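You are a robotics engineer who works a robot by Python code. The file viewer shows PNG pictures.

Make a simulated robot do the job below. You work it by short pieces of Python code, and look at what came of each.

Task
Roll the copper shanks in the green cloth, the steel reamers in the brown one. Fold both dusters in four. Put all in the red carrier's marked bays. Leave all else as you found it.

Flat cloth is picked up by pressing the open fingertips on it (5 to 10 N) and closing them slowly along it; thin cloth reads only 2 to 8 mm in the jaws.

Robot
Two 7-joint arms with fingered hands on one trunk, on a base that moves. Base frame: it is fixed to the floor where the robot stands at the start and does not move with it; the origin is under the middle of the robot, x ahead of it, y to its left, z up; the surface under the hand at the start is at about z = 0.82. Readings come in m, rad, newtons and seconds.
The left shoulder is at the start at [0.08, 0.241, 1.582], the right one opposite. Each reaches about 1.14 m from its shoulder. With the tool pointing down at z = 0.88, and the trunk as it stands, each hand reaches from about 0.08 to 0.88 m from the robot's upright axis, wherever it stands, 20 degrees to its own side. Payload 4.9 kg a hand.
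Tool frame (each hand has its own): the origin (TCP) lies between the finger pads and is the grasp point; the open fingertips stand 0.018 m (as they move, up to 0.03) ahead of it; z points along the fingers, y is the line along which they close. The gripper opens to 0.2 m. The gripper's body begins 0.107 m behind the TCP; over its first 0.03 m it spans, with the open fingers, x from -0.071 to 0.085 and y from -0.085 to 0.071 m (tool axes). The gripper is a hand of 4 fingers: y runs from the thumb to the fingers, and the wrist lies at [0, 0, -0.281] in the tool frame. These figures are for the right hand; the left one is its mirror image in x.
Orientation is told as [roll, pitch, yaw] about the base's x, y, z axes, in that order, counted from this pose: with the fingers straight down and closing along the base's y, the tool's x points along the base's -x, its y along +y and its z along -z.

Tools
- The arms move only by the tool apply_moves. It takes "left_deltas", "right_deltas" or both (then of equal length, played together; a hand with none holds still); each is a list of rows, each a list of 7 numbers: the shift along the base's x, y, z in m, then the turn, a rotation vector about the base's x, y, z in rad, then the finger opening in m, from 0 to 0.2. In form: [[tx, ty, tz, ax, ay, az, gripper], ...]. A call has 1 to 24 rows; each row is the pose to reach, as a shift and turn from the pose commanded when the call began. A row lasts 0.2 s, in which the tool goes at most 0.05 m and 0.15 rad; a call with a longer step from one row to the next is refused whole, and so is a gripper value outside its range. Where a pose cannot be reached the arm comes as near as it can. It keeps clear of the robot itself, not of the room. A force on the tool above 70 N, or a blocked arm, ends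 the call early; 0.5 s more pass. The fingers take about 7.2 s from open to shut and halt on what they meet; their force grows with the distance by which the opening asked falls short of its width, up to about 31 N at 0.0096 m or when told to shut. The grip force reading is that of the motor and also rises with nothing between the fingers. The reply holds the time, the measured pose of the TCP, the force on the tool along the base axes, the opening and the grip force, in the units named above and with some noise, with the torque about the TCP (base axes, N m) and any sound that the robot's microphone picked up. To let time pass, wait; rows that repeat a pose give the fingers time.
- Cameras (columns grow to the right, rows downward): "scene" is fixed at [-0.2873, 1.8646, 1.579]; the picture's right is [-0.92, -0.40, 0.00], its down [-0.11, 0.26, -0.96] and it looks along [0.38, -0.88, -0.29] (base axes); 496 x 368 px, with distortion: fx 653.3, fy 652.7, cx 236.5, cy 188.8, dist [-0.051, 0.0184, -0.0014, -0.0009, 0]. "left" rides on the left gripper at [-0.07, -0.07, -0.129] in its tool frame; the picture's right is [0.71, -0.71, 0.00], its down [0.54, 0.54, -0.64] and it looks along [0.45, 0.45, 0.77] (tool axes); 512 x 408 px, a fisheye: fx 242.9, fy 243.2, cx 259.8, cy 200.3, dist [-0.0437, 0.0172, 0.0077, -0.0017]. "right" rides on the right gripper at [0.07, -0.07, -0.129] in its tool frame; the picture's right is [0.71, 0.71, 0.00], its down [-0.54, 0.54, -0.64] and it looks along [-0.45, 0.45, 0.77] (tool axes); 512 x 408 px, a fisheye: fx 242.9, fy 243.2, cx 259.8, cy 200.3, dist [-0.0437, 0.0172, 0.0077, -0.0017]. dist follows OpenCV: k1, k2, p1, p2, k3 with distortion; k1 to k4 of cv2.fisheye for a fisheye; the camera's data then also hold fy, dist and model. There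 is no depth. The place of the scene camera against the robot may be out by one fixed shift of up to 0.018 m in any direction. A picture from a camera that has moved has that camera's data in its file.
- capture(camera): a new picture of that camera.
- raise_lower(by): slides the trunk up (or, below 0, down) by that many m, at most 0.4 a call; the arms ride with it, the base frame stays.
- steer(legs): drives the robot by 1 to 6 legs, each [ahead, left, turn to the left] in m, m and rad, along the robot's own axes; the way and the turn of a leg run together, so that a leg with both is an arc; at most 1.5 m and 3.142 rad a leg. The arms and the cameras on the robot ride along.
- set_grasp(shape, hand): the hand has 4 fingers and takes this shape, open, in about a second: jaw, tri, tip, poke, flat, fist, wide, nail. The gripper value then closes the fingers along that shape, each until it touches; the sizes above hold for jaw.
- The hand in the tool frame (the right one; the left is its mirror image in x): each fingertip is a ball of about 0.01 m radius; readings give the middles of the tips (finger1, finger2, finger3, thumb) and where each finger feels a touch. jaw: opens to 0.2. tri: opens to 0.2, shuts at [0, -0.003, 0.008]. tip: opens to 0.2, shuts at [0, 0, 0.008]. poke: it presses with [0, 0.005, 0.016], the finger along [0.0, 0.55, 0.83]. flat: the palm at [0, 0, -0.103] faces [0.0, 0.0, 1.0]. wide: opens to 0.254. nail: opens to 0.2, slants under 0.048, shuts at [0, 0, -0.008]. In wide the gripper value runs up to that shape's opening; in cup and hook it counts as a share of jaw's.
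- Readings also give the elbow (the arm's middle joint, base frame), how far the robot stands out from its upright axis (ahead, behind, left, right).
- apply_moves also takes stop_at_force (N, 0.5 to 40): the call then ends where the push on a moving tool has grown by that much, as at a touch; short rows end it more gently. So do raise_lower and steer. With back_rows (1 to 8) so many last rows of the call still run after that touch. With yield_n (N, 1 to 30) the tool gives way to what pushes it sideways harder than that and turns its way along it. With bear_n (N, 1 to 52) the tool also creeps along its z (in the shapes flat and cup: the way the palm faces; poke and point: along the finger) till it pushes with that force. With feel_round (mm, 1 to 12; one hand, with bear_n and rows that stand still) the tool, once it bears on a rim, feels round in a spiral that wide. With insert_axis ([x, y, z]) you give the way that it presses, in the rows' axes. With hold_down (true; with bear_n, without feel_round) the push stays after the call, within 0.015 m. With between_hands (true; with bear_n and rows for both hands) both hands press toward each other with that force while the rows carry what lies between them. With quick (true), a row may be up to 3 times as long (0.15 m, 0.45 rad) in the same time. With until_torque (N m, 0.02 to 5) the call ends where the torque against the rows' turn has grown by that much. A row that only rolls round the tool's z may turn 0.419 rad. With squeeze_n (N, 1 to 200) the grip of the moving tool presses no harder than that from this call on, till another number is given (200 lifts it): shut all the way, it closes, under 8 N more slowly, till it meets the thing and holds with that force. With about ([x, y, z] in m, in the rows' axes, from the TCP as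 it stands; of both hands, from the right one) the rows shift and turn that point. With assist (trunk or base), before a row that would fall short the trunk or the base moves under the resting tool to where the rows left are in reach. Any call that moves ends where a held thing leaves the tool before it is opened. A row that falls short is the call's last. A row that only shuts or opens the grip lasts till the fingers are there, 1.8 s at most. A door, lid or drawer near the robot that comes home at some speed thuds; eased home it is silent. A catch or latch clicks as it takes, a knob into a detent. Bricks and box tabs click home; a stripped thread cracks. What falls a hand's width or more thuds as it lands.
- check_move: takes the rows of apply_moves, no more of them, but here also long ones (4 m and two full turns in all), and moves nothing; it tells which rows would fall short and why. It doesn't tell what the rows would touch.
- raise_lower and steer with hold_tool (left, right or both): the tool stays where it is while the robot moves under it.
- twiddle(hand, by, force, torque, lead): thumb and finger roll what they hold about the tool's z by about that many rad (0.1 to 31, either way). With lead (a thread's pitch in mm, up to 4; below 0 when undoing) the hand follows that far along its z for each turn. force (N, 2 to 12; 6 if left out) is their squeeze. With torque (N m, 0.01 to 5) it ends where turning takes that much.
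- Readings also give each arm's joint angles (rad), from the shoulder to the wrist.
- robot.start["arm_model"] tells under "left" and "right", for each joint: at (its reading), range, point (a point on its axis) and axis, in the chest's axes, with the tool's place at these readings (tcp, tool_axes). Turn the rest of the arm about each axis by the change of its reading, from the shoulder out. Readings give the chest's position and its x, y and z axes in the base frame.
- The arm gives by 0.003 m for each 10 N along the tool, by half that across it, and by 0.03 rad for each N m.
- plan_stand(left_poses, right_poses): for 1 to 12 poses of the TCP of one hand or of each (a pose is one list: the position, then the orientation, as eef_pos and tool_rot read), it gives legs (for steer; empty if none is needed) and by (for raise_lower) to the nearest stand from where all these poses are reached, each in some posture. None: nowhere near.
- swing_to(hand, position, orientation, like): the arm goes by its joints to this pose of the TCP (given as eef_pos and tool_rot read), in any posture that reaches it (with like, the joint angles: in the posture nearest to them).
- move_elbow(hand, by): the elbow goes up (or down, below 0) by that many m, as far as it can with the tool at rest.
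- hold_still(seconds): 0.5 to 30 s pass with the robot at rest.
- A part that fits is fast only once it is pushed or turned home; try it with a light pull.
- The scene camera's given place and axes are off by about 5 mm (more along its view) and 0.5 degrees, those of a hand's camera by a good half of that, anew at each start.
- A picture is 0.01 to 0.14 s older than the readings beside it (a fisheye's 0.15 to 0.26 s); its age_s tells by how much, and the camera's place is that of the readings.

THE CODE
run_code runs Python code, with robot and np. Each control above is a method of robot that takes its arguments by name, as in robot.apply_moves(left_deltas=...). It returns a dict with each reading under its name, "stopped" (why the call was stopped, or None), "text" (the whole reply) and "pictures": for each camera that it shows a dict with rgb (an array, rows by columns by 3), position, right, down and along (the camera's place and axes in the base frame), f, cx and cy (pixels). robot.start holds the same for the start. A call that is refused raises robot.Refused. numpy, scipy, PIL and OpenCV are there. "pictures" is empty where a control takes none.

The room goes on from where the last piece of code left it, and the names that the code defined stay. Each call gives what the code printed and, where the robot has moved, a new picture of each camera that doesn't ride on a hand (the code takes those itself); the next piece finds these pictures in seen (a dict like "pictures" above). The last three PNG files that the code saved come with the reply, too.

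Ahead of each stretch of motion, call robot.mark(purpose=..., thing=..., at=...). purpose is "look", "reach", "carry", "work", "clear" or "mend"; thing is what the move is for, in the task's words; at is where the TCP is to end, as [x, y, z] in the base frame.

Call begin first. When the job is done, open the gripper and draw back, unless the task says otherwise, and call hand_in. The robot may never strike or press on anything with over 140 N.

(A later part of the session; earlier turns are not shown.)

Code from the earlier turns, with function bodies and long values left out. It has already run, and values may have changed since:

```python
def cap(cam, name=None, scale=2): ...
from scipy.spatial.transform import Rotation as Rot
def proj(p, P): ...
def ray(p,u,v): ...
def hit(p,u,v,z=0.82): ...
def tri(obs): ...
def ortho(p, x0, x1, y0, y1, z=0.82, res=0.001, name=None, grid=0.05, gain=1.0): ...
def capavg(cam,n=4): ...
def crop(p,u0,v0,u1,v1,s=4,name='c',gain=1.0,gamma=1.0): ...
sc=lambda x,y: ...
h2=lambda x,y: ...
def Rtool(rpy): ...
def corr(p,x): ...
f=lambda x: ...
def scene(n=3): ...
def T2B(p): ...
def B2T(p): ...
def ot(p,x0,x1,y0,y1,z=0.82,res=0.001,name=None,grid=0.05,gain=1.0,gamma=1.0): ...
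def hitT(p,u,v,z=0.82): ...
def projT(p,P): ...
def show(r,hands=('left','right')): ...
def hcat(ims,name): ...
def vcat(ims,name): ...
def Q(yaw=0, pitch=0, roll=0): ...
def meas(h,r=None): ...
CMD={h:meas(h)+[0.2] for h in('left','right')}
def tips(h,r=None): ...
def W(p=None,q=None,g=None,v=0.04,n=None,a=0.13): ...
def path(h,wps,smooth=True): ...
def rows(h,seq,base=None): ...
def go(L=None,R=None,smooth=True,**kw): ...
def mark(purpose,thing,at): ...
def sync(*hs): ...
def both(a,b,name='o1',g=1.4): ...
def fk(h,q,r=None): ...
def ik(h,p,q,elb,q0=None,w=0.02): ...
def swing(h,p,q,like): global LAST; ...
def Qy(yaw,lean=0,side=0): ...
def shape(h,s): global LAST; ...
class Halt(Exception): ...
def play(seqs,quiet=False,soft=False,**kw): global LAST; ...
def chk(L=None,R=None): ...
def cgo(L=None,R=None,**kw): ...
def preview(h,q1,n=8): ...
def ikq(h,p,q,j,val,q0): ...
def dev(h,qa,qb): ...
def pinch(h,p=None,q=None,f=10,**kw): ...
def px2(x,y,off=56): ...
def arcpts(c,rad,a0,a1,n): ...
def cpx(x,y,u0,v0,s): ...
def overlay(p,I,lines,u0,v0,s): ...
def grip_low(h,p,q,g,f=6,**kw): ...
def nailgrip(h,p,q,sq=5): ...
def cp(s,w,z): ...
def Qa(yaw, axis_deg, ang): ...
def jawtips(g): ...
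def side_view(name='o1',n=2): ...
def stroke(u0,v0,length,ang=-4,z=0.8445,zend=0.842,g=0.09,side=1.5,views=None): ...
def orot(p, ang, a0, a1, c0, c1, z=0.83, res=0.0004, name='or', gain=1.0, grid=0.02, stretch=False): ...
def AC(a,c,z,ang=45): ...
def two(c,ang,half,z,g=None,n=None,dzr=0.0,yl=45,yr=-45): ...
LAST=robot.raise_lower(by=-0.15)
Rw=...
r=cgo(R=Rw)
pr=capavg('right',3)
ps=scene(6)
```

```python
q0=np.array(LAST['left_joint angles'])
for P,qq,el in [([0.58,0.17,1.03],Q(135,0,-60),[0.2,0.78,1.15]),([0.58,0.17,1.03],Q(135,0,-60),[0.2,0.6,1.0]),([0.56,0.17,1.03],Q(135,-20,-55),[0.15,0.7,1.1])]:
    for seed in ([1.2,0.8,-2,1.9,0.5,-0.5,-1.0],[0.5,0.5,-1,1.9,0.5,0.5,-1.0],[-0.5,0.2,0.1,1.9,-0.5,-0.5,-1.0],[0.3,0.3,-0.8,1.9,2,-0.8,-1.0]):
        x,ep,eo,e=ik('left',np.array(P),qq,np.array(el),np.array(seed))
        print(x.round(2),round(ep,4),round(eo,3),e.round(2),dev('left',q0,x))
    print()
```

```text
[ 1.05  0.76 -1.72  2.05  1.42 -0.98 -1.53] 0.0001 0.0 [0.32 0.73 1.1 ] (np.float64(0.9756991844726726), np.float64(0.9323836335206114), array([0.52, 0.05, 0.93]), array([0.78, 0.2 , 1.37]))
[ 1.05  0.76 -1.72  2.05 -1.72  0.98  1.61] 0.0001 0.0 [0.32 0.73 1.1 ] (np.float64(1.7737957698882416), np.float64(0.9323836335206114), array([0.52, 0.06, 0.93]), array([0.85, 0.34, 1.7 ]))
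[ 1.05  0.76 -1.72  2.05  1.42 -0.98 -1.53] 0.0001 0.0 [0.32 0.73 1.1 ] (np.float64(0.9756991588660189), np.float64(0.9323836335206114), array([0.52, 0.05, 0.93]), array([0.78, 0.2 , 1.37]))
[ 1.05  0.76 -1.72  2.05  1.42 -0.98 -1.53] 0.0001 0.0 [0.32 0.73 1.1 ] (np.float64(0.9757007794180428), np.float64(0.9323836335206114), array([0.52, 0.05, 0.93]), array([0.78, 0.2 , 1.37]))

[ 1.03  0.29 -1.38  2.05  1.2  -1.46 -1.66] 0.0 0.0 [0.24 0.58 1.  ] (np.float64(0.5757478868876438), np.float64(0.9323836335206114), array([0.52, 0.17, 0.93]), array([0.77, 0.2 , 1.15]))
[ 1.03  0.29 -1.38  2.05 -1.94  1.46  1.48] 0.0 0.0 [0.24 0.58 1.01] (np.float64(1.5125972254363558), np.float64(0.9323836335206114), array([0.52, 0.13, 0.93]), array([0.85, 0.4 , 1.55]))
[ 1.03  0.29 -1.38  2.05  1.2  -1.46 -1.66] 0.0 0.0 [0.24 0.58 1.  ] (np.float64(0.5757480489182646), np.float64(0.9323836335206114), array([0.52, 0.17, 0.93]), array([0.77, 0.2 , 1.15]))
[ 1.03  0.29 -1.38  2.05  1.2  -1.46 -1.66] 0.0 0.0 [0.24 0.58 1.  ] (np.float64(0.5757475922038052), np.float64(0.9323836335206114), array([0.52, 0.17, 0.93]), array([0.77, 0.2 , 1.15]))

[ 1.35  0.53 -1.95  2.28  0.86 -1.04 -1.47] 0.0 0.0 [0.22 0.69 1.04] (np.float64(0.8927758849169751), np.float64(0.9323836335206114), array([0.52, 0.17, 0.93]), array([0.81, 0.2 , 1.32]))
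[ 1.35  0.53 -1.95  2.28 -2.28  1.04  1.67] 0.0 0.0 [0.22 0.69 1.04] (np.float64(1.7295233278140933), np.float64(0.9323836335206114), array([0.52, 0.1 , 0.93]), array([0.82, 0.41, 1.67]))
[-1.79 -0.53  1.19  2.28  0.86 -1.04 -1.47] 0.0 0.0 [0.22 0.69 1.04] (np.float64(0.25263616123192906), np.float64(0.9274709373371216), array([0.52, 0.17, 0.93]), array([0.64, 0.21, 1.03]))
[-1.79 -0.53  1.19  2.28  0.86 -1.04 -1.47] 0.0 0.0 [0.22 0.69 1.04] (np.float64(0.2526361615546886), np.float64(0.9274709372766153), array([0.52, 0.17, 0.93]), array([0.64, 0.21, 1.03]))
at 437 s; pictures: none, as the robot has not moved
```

```python
P=np.array([0.58,0.17,1.03]); qq=Q(135,0,-60)
x,ep,eo,e=ik('left',P,qq,np.array([0.22,0.70,1.05]),np.array([1.03,0.5,-1.5,2.05,1.3,-1.2,-1.6])); print(x.round(2),e.round(2)); preview('left',x)
mark('reach','pink duster, second corner',P)
r=swing('left',P,qq,x)
print([l for l in r['text'].split('\n') if not l.startswith(('left_','right_'))])
```

```text
[ 1.08  0.53 -1.59  2.05  1.32 -1.21 -1.58] [0.28 0.67 1.05]
0.0 [0.515 0.202 0.932] low 0.924 elb [0.13 0.23 1.06]
0.12 [0.647 0.156 1.037] low 1.019 elb [0.22 0.23 1.07]
0.25 [0.737 0.137 1.149] low 1.124 elb [0.29 0.26 1.07]
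0.38 [0.781 0.128 1.232] low 1.204 elb [0.36 0.32 1.08]
0.5 [0.788 0.12  1.263] low 1.234 elb [0.4  0.39 1.08]
0.62 [0.769 0.119 1.237] low 1.208 elb [0.41 0.47 1.07]
0.75 [0.728 0.13  1.171] low 1.143 elb [0.39 0.55 1.06]
0.88 [0.663 0.151 1.092] low 1.066 elb [0.35 0.62 1.06]
1.0 [0.58 0.17 1.03] low 1.008 elb [0.28 0.67 1.05]
t 446.8 stopped: None
left T [0.5806 0.1697 1.0297] rpy [ 50.7  37.7 153.3] F [-4.8  0.3 -0.3] gap 0.0406 gf 0.0 elb [0.27 0.66 1.04] q [1.11, 0.52, -1.61, 2.06, 1.31, -1.22, -1.59]
['clock: 446.8', 'trunk travel left (down, up): [-0.45, 0.39]', 'robot x, y, heading: [0.1302, 0.2176, -0.309]', 'stands out: [0.59, 0.3, 0.5, 0.74]', 'chest position: [0.135, 0.2134, 1.4317]', 'chest axes: [[0.9524, -0.305, -0.0031], [0.305, 0.9524, 0.0012], [0.0026, -0.0021, 1.0]]']
at 447 s; pictures: scene
```

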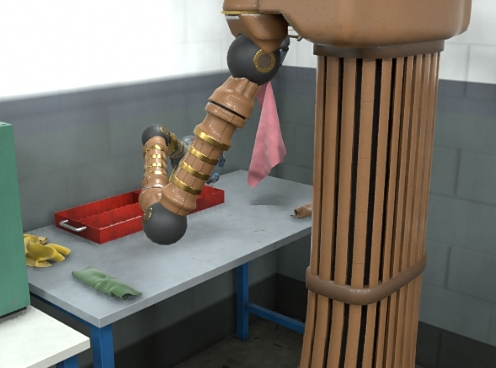

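```python
ps=scene(4); pl=capavg('left',3); pr=capavg('right',3)
a=crop(ps,230,70,310,200,8,'sc',1.0)
b=crop(pl,130,0,390,260,4,'c',1.3)
hcat([a,b],'o2')
crop(pr,190,0,350,200,5,'c',1.4)
```

```text
at 447 s; pictures: sc.png, o2.png, c.png
```

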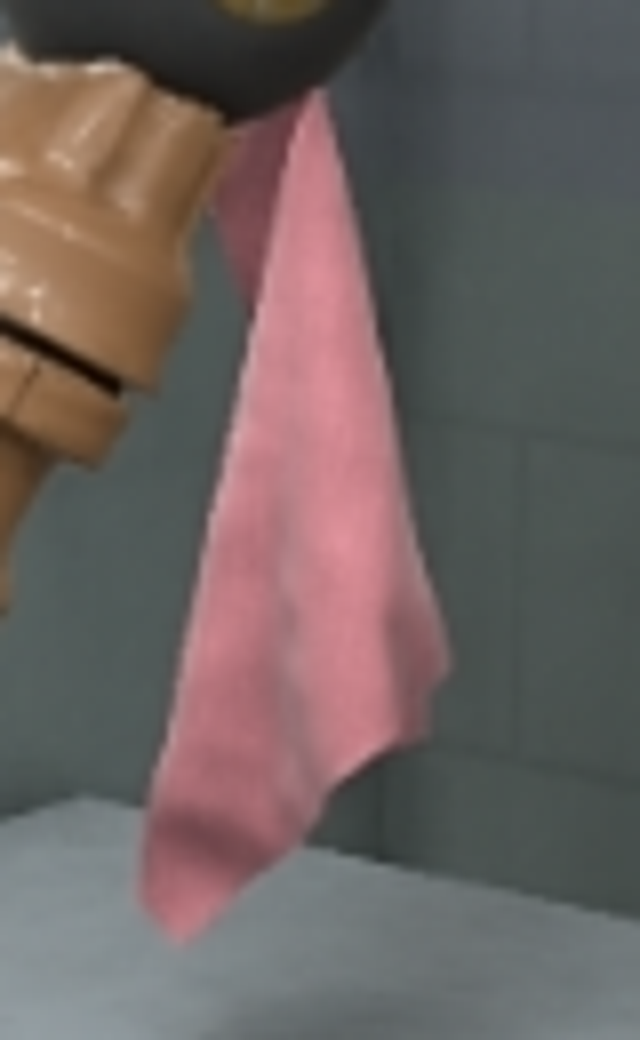

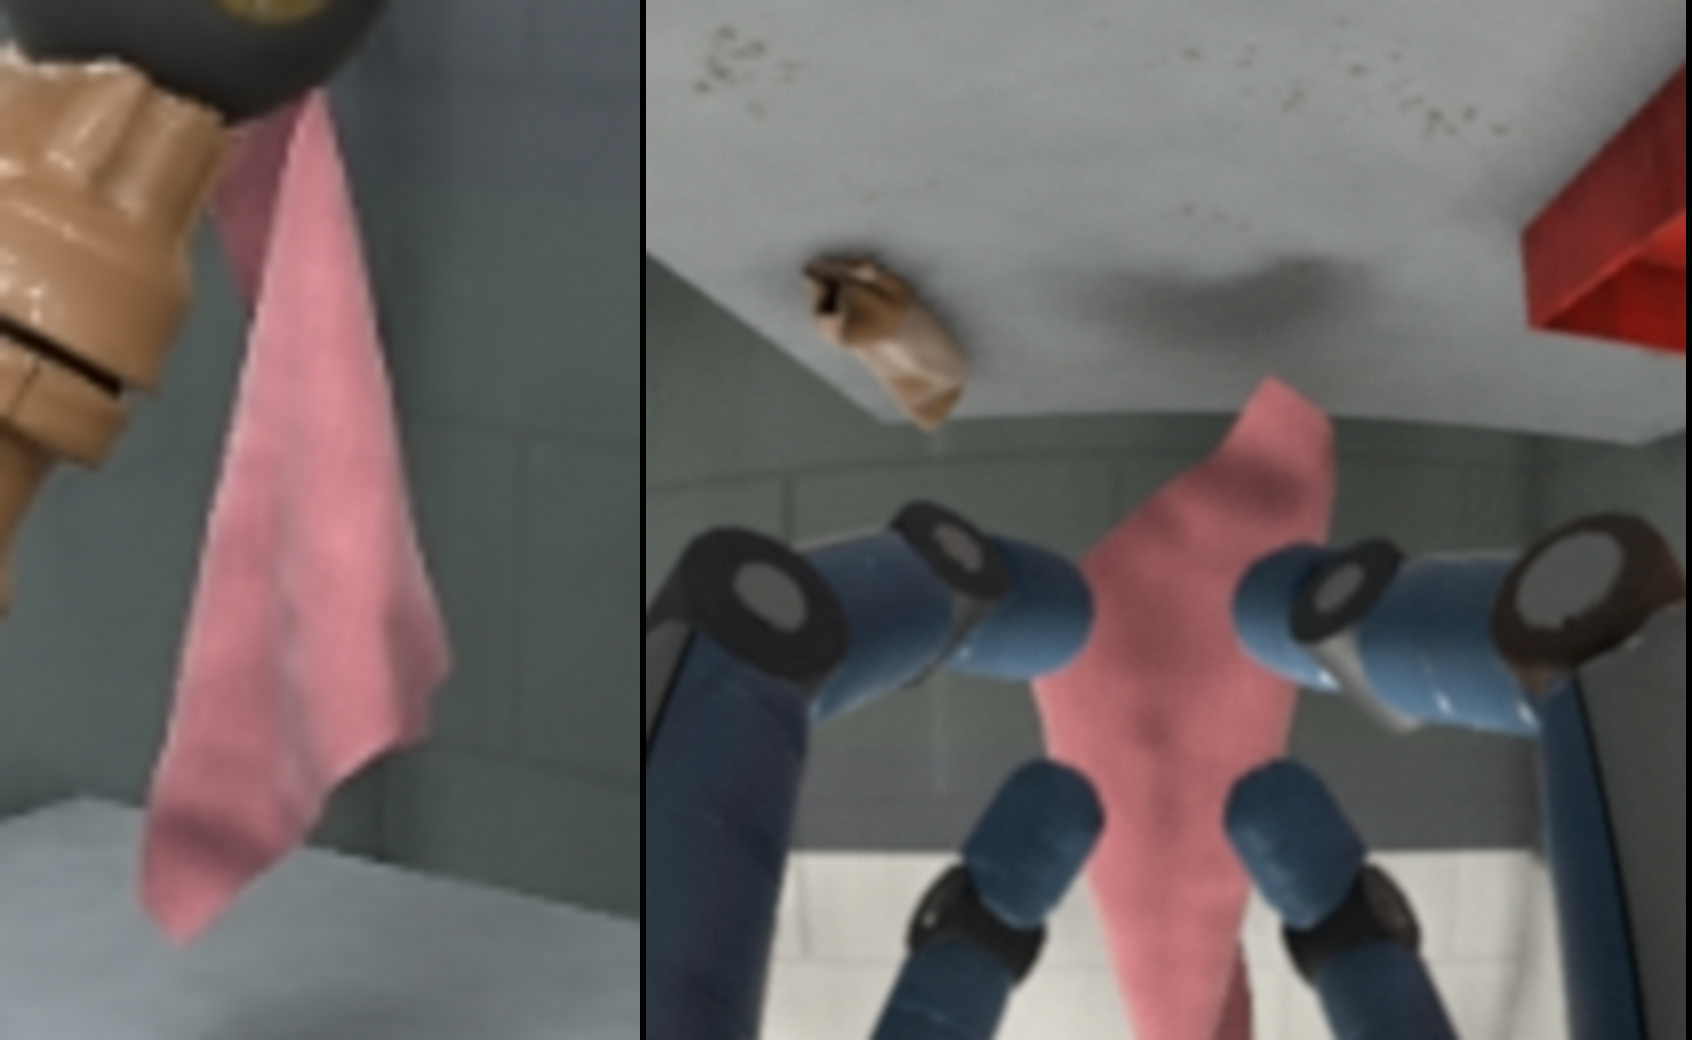

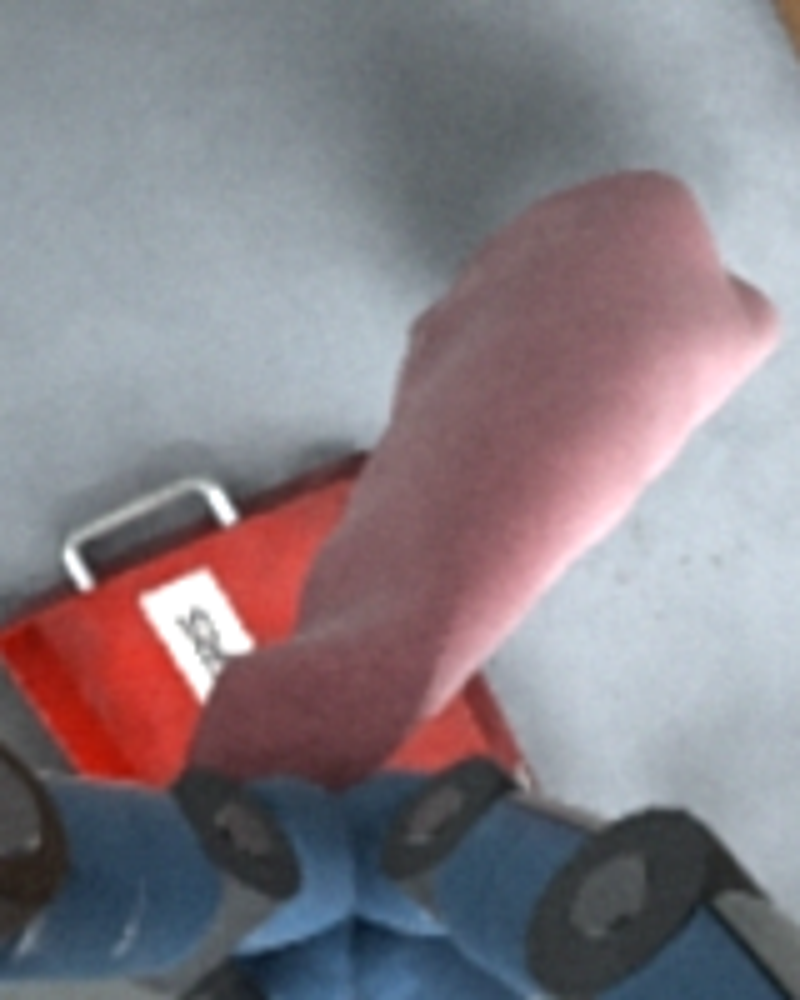

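```python
X,e=tri([(ps,)+cpx(180,946,230,70,8),(pl,)+cpx(1270-646,376,130,0,4)]); print('low',B2T(X).round(3),e)
X,e=tri([(ps,)+cpx(450,660,230,70,8),(pr,)+cpx(778,320,190,0,5)]); print('near bulge',B2T(X).round(3),e)
X,e=tri([(ps,)+cpx(428,735,230,70,8),(pr,)+cpx(660,172,190,0,5)]); print('near bulge2',B2T(X).round(3),e)
X,e=tri([(ps,)+cpx(212,205,230,70,8),(pr,)+cpx(220,675,190,0,5)]); print('fin',B2T(X).round(3),e)
for z in (1.15,1.1,1.05,1.0,0.95): print(z,hitT(pr,*cpx(415,325,190,0,5),z).round(3),hitT(pr,*cpx(300,610,190,0,5),z).round(3))
print(tips('right').round(3))
ims=[]
for i in range(4):
    p=robot.capture(camera='left')['pictures']['left']; ims.append(crop(p,200,70,330,300,3,'c',1.3))
hcat(ims,'o1')
```

```text
low [ 0.626 -0.094  0.891] [array([ 0. , -0.1]), array([-0. , -0.2])]
near bulge [ 0.51  -0.122  1.04 ] [array([-2.8, -0.4]), array([ 3.6, -4.9])]
near bulge2 [ 0.538 -0.166  0.991] [array([0.8, 0.1]), array([-0.8,  1.2])]
fin [ 0.643 -0.131  1.225] [array([-0.3, -0.2]), array([ 0.7, -1.2])]
1.15 [ 0.597 -0.168  1.15 ] [ 0.659 -0.111  1.15 ]
1.1 [ 0.61  -0.161  1.1  ] [ 0.684 -0.093  1.1  ]
1.05 [ 0.624 -0.154  1.05 ] [ 0.709 -0.075  1.05 ]
1.0 [ 0.637 -0.147  1.   ] [ 0.734 -0.058  1.   ]
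0.95 [ 0.651 -0.14   0.95 ] [ 0.759 -0.04   0.95 ]
[[ 0.593 -0.122  1.3  ]
 [ 0.596 -0.11   1.307]
 [ 0.606 -0.118  1.301]
 [ 0.602 -0.13   1.307]]
at 447 s; pictures: c.png, o1.png
```

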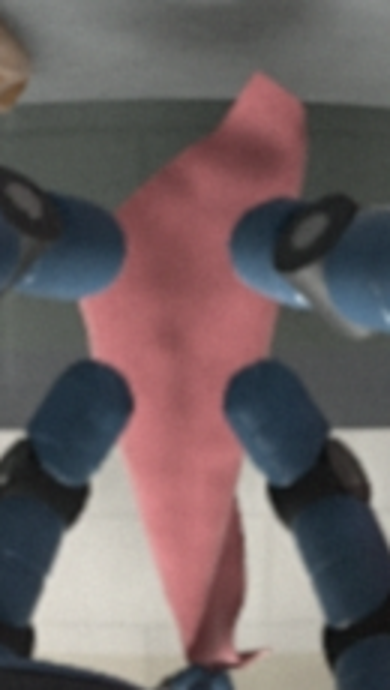

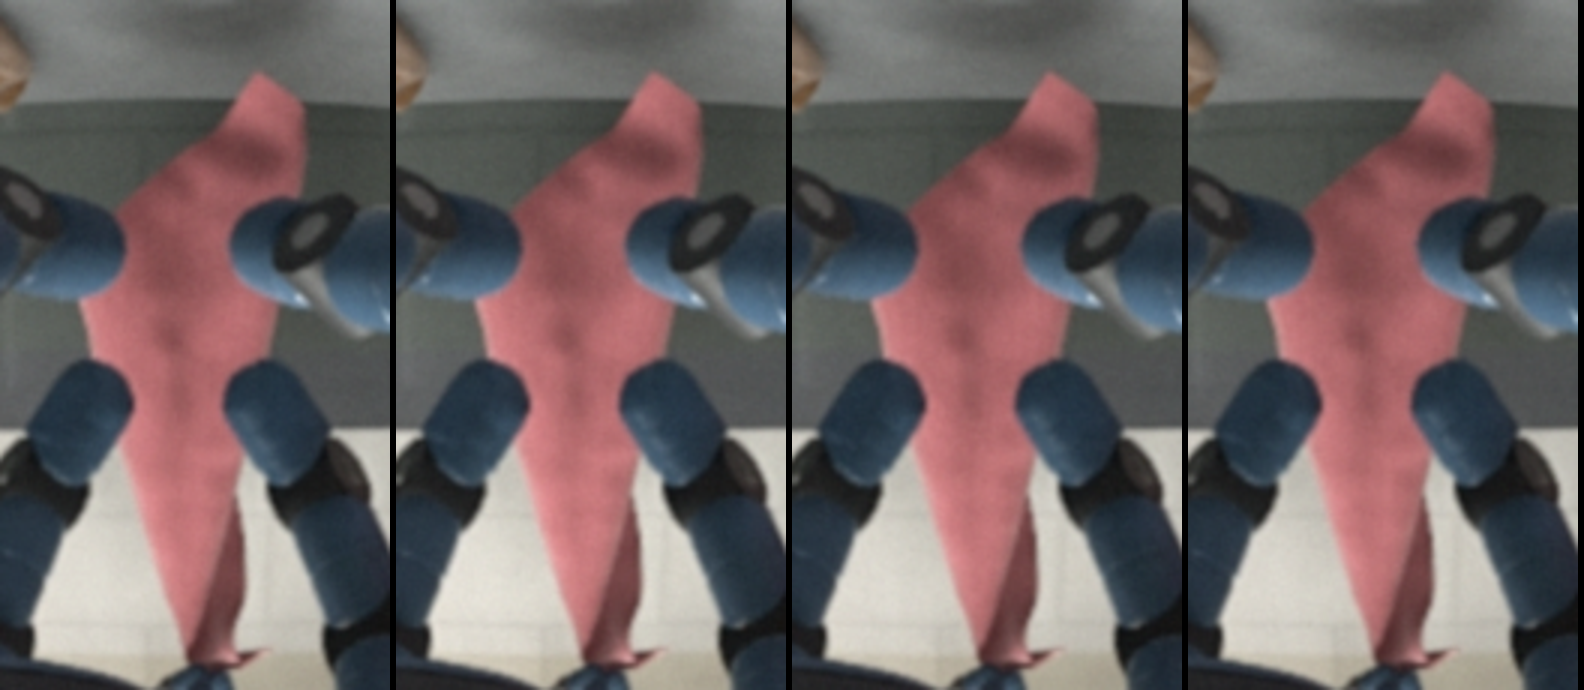

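```python
from scipy.spatial.transform import Slerp
def ease(h,p1,q1,n,g=None):
    p0,q0,_=CMD[h]; rv=(q1*q0.inv()).as_rotvec(); out=[]
    for i in range(1,n+1):
        t=i/n; s=t*t*(3-2*t)
        out.append(W(p0+(np.array(p1)-p0)*s,Rot.from_rotvec(rv*s)*q0,g,v=0.05,a=0.15))
    return out
sync('right')
mark('carry','pink duster',[0.57,-0.04,1.31])
r=cgo(R=ease('right',[0.57,-0.04,1.31],Q(112,-10),20),smooth=False)
ps=scene(3); pl=capavg('left',2); pr=capavg('right',2)
a=crop(ps,220,70,300,200,8,'sc',1.0)
b=crop(pl,130,0,390,330,3,'c',1.3)
hcat([a,b],'o2')
crop(pr,160,0,360,200,5,'c',1.4)
```

```text
['every row is in reach']
['stopped in row 10 (right hand): the held thing left the tool; the commanded pose is now the measured one']
t 449.1 stopped: stopped in row 10 (right hand): the held thing left the tool; the commanded pose is now the measured one
right T [ 0.5852 -0.0822  1.3103] rpy [-10.7  -6.6  62.8] F [-0.4 -0.6  2.4] gap 0.002 gf 0.1 elb [ 0.26 -0.41  1.56] q [1.38, 1.84, -1.28, 2.32, 1.79, -1.46, -1.66]
Traceback (most recent call last):
  File "code112", line 10, in <module>
    r=cgo(R=ease('right',[0.57,-0.04,1.31],Q(112,-10),20),smooth=False)
  File "code33", line 33, in cgo
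    return go(L,R,**kw)
  File "code8", line 51, in go
    return play({h:path(h,w,smooth) for h,w in(('left',L),('right',R)) if w},**kw)
  File "code33", line 19, in play
    show(r,list(seqs)); raise Halt('stopped or short')
                        ^^^^^^^^^^^^^^^^^^^^^^^^^^^^^^
Halt: stopped or short
at 449 s; pictures: scene
```

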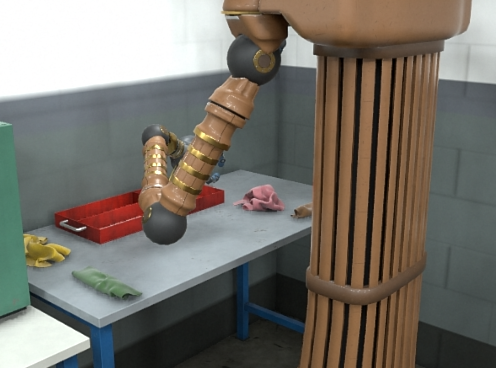

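```python
ps=scene(6); pl=capavg('left',4); pr=capavg('right',6)
a=crop(ps,225,175,300,220,14,'sc',1.0)
b=crop(pl,150,20,370,150,5,'c',1.3)
vcat([a,b],'o2')
crop(pr,160,0,380,160,6,'c',1.4)
ot(pr,0.45,0.75,-0.30,0.02,z=0.835,res=0.0003,name='o1',gain=1.3)
print(tips('right').round(3))
```

```text
[[ 0.583 -0.09   1.299]
 [ 0.574 -0.075  1.298]
 [ 0.592 -0.074  1.3  ]
 [ 0.599 -0.088  1.305]]
at 449 s; pictures: o2.png, c.png, o1.png
```

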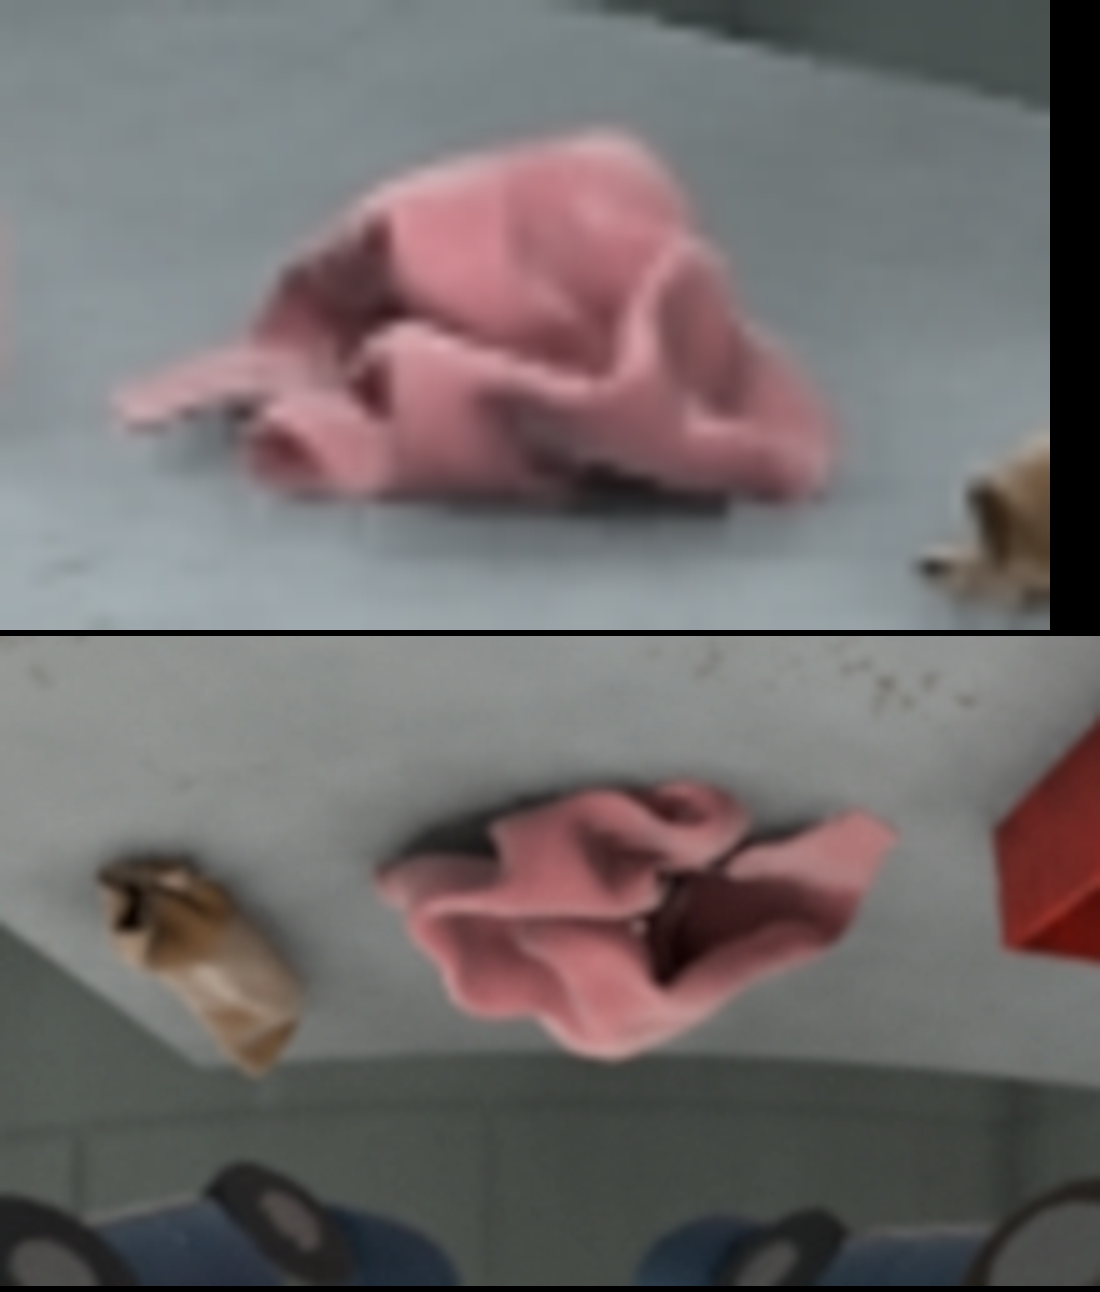

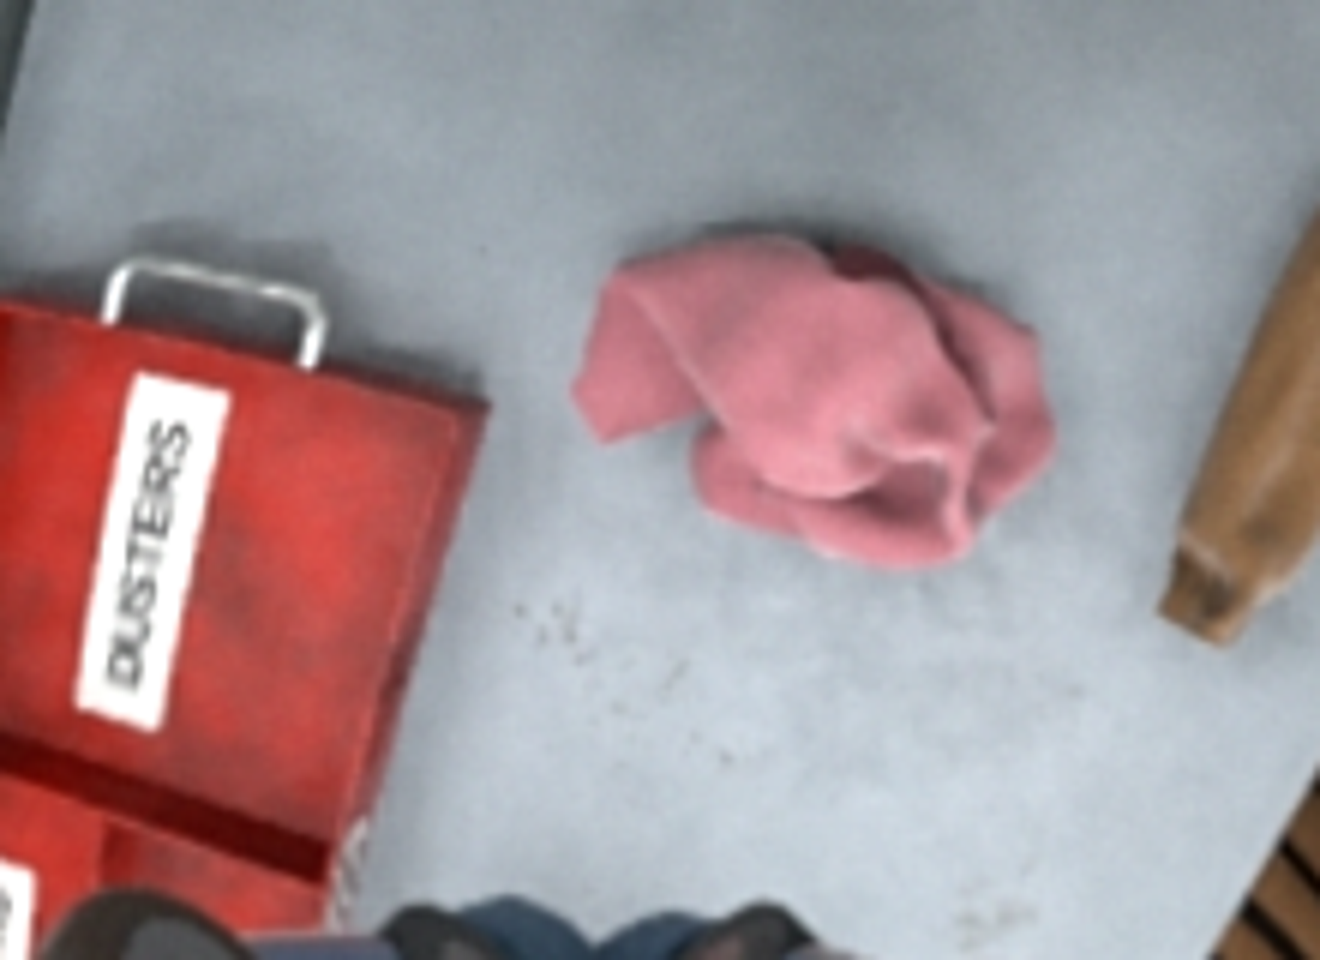

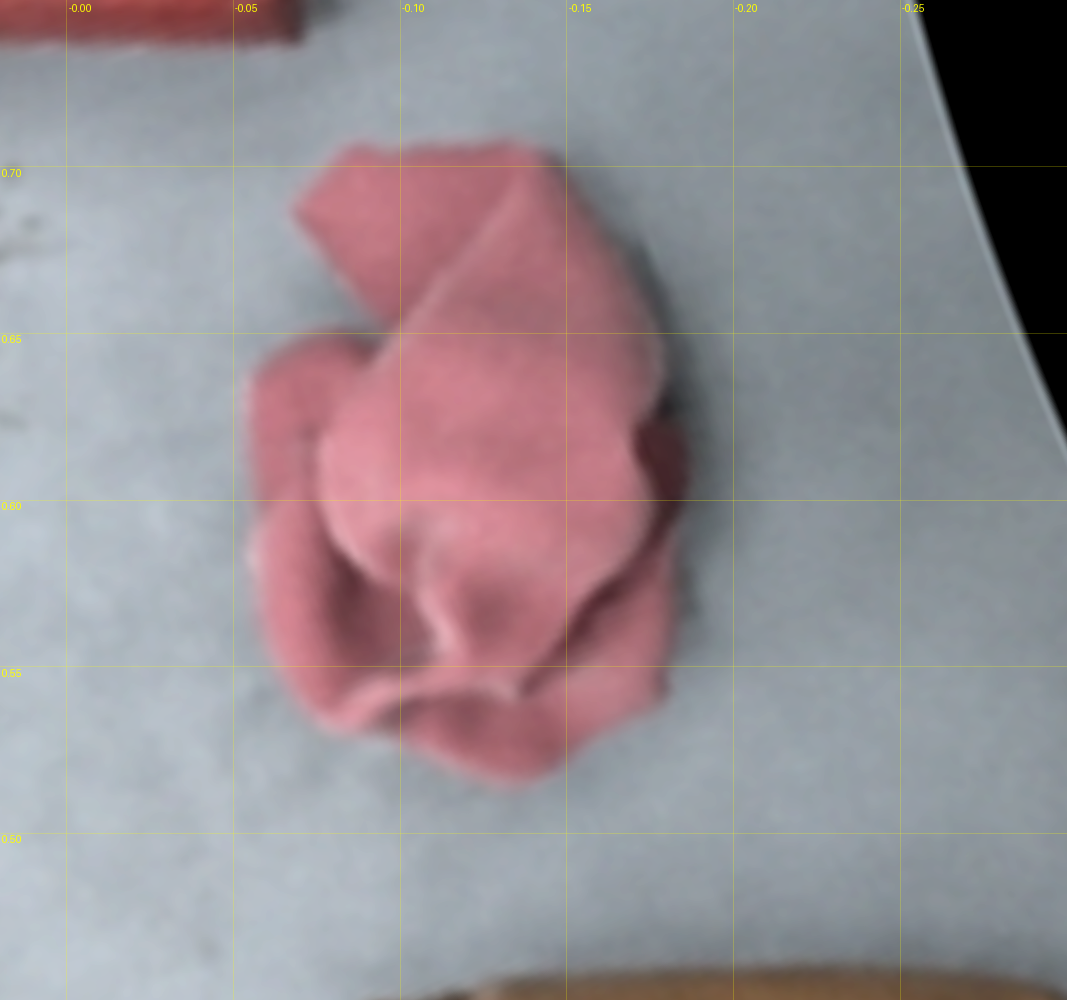

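```python
sync()
mark('mend','pink duster corner',[0.685,-0.095,0.92])
Lw=[W([0.60,0.13,1.02],Q(130,0,-48),0.035),W([0.665,-0.02,0.98],Q(110,0,-12),0.035),W([0.675,-0.07,0.945],Q(100),0.035)]
Rw=[W([0.55,-0.20,1.25],Q(55,-5,15),0.04),W([0.52,-0.29,1.06],Q(45,0,35),0.04)]
print(chk(Lw+[W([0.685,-0.095,0.84],Q(90))],Rw))
print(chk([W([0.60,0.13,1.02],Q(140,0,-48),0.035),W([0.665,-0.02,0.98],Q(165,0,-12),0.035),W([0.675,-0.07,0.945],Q(175),0.035),W([0.685,-0.095,0.84],Q(180))],Rw))
```

```text
['every row is in reach']
True
['every row is in reach']
True
at 449 s; pictures: scene
```

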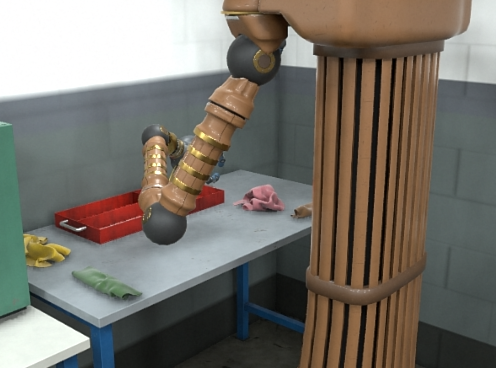

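```python
r=go([W([0.60,0.13,1.02],Q(140,0,-48),0.035),W([0.665,-0.02,0.98],Q(165,0,-12),0.035),W([0.685,-0.085,0.94],Q(180),0.035)],Rw)
pl=capavg('left',6); pr=capavg('right',6)
a=crop(pl,180,20,400,230,4,'c',1.3); b=crop(pr,140,0,380,210,4,'c',1.3); hcat([a,b],'o2')
ot(pl,0.55,0.76,-0.20,-0.0,z=0.825,res=0.0002,name='o1',gain=1.3,grid=0.02)
```

```text
t 452.8 stopped: None
left T [ 0.6843 -0.0856  0.9402] rpy [ 1.000e-01 -2.000e-01  1.799e+02] F [-0.5  0.6 -0.1] gap 0.0357 gf 0.1 elb [0.5  0.29 1.25] q [-0.4, 1.12, -1.19, 0.9, 1.0, -1.56, -0.36]
right T [ 0.52   -0.2919  1.0592] rpy [ 26.4 -23.8  39.4] F [-0.3  0.4  1.6] gap 0.0403 gf 0.1 elb [ 0.1  -0.43  1.31] q [1.75, 1.31, -1.65, 1.78, 1.91, -1.52, -2.33]
at 453 s; pictures: scene, c.png, o2.png, o1.png
```

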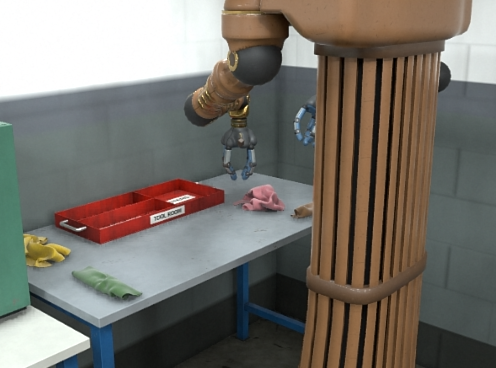

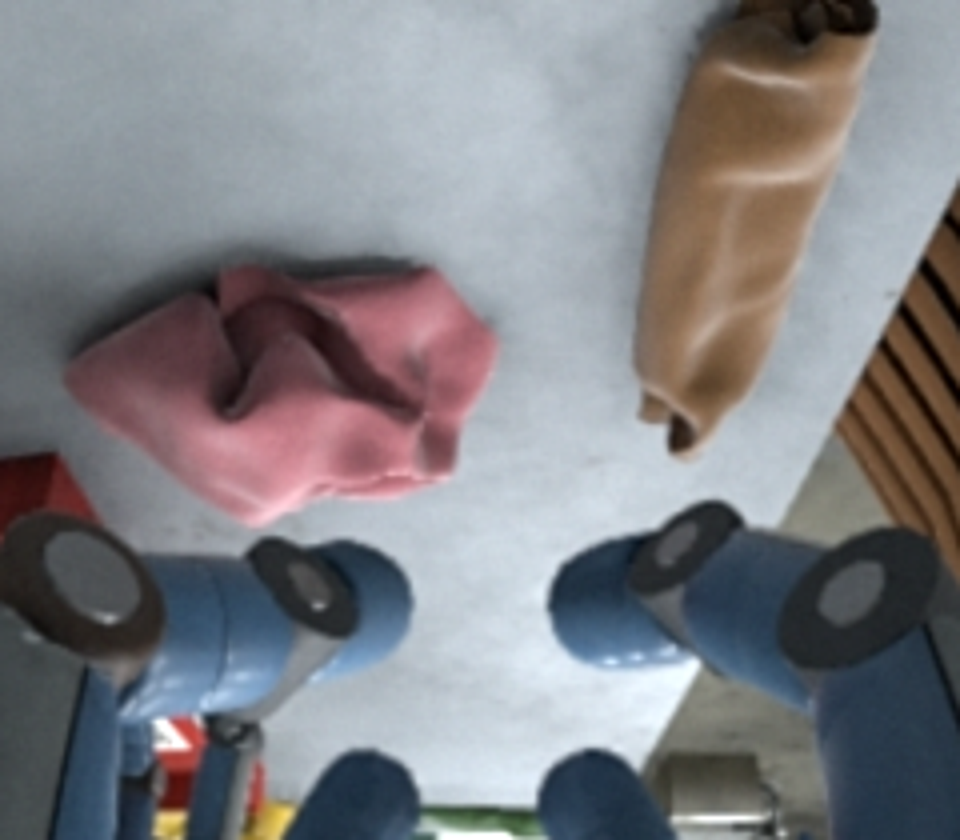

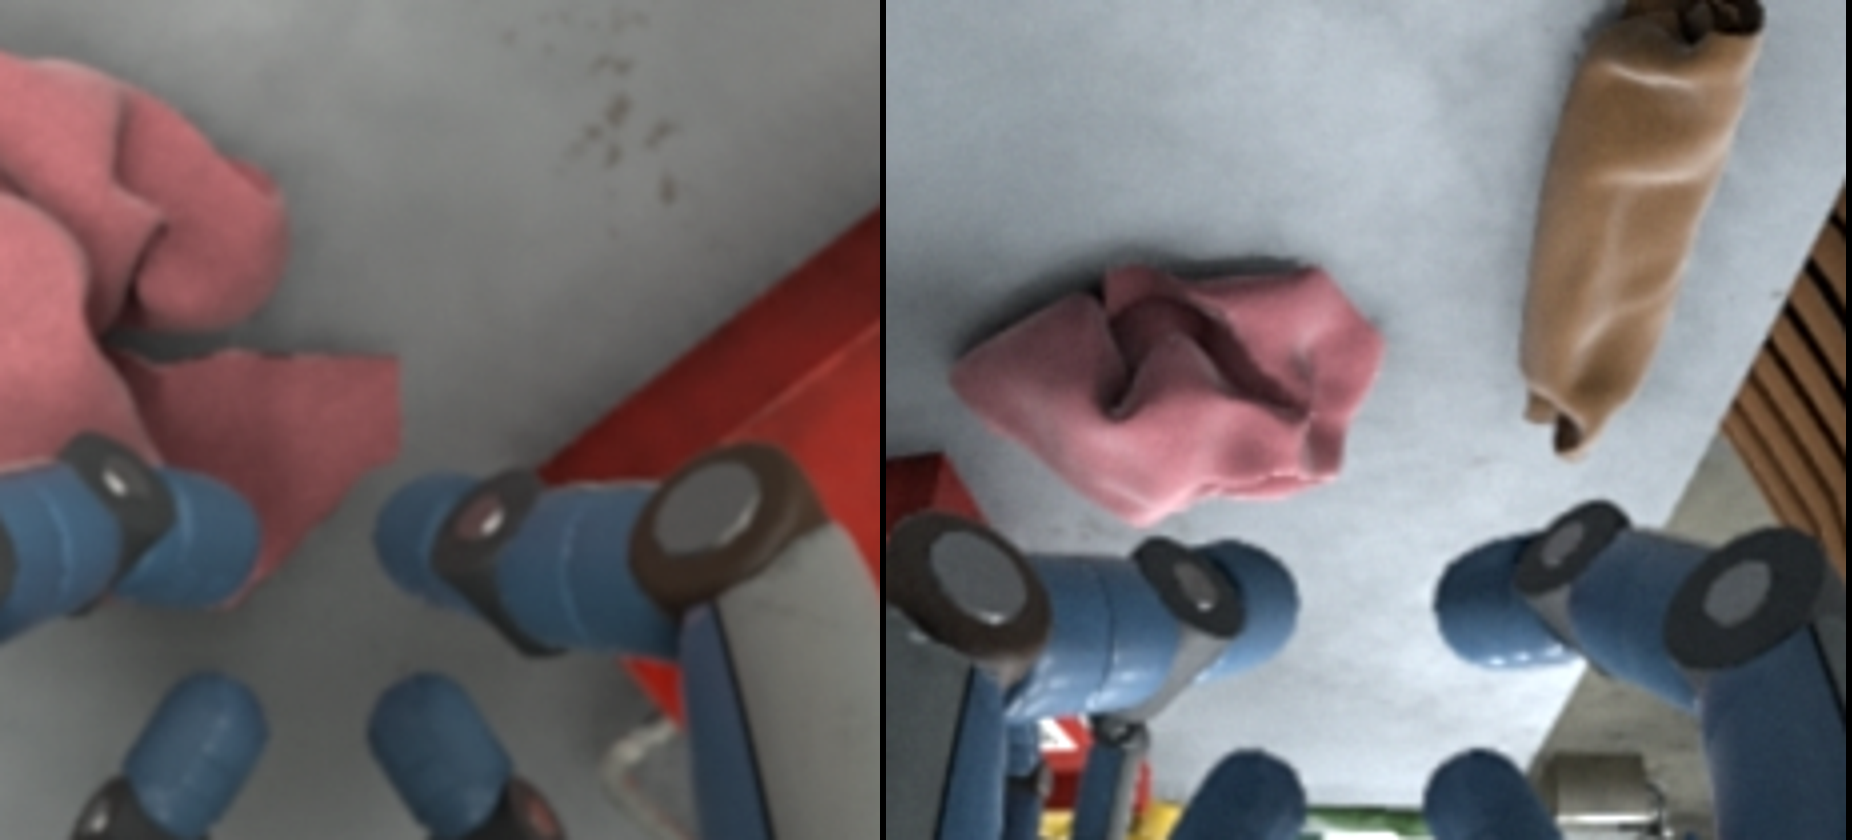

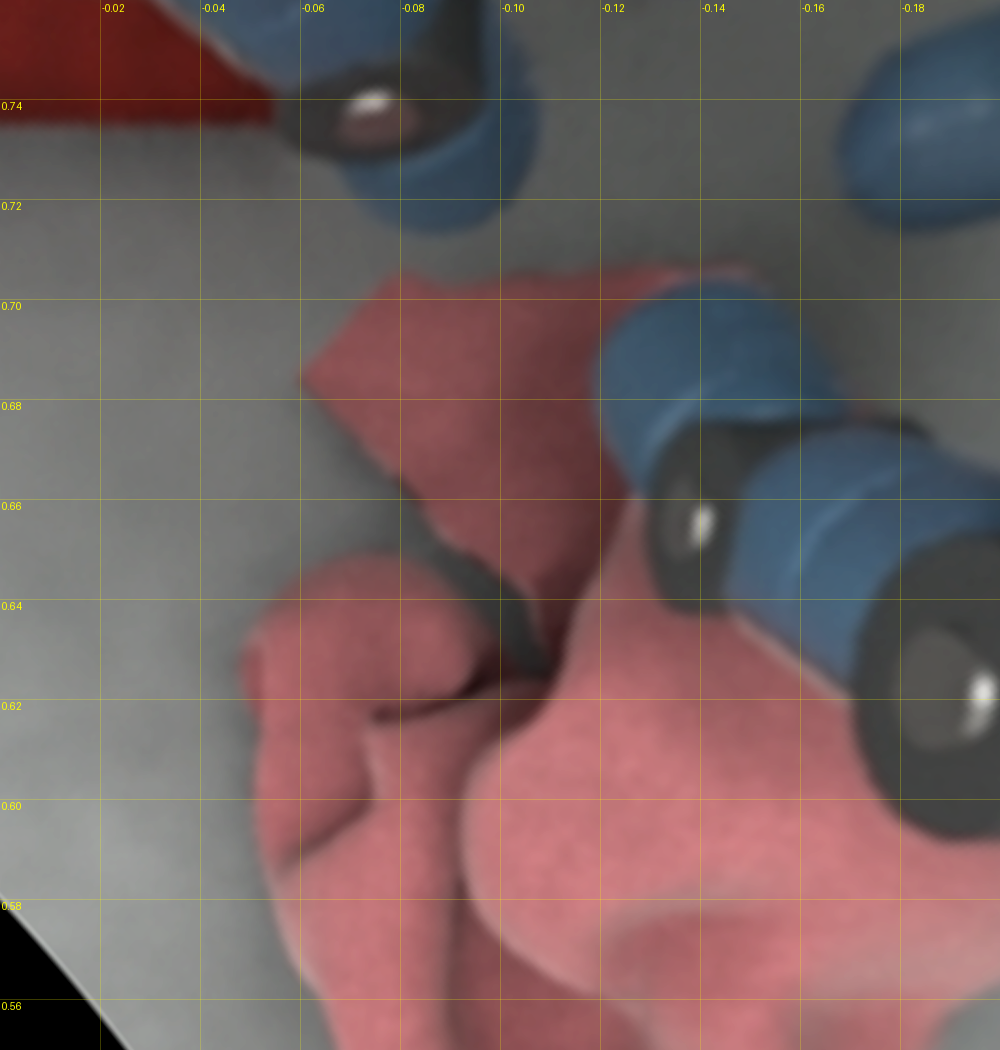

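```python
mark('mend','pink duster corner',[0.683,-0.089,0.843])
r=cgo(L=[W([0.683,-0.089,0.875],Q(180),0.036),W([0.683,-0.089,0.85],v=0.012)],quiet=True)
r=go(L=[W([0.683,-0.089,0.8435]),W(n=4)],bear_n=10,smooth=False)
print(r.get('left_touch')); print(tips('left').round(3))
pl=capavg('left',3); a=crop(pl,150,80,370,300,4,'c',1.5)
```

```text
['every row is in reach']
t 456.4 stopped: None
left T [ 0.6832 -0.0896  0.8399] rpy [0.000e+00 1.000e-01 1.799e+02] F [-2.1  1.3 10.6] gap 0.0362 gf 0.1 elb [0.47 0.25 1.23] q [-0.52, 1.06, -1.17, 0.61, 0.96, -1.36, -0.48]
None
[[ 0.657 -0.089  0.832]
 [ 0.683 -0.116  0.832]
 [ 0.71  -0.09   0.833]
 [ 0.684 -0.063  0.832]]
at 456 s; pictures: scene, c.png
```

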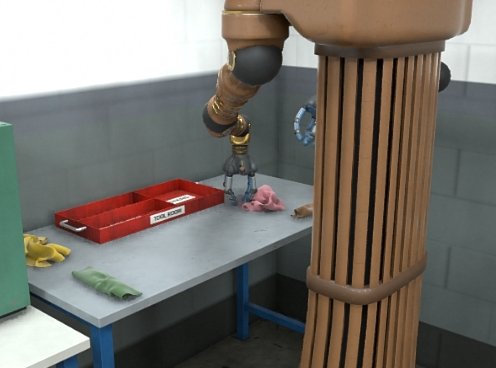

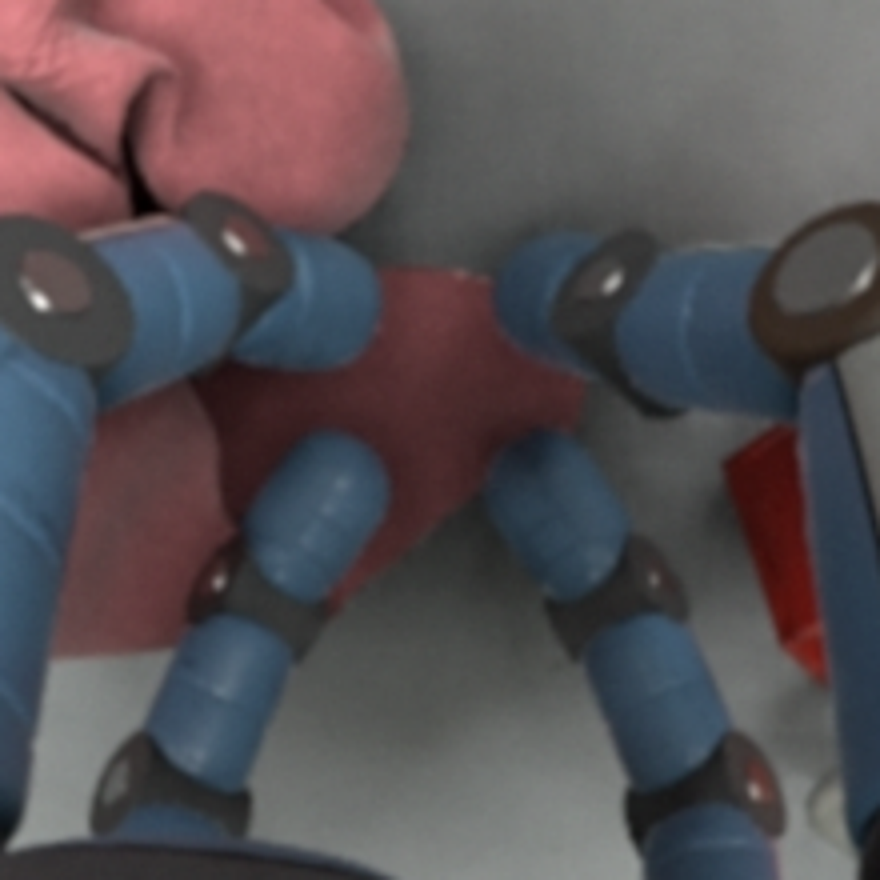

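```python
r=go(L=[W(g=0.0),W(n=1)],bear_n=10,smooth=False)
CMD['left'][0]=CMD['left'][0]-[0,0,0.004]
print(r.get('left_touch')); print(tips('left').round(3))
pl=capavg('left',3); a=crop(pl,150,80,370,300,4,'c',1.5)
```

```text
t 458.9 stopped: None
left T [ 0.6835 -0.0894  0.8408] rpy [-1.000e-01  1.000e-01  1.799e+02] F [-0.6  0.   8.6] gap 0.0 gf 31.3 elb [0.47 0.25 1.23] q [-0.52, 1.07, -1.16, 0.61, 0.96, -1.37, -0.48]
None
[[ 0.676 -0.091  0.832]
 [ 0.687 -0.101  0.832]
 [ 0.693 -0.091  0.835]
 [ 0.683 -0.08   0.831]]
at 459 s; pictures: scene, c.png
```

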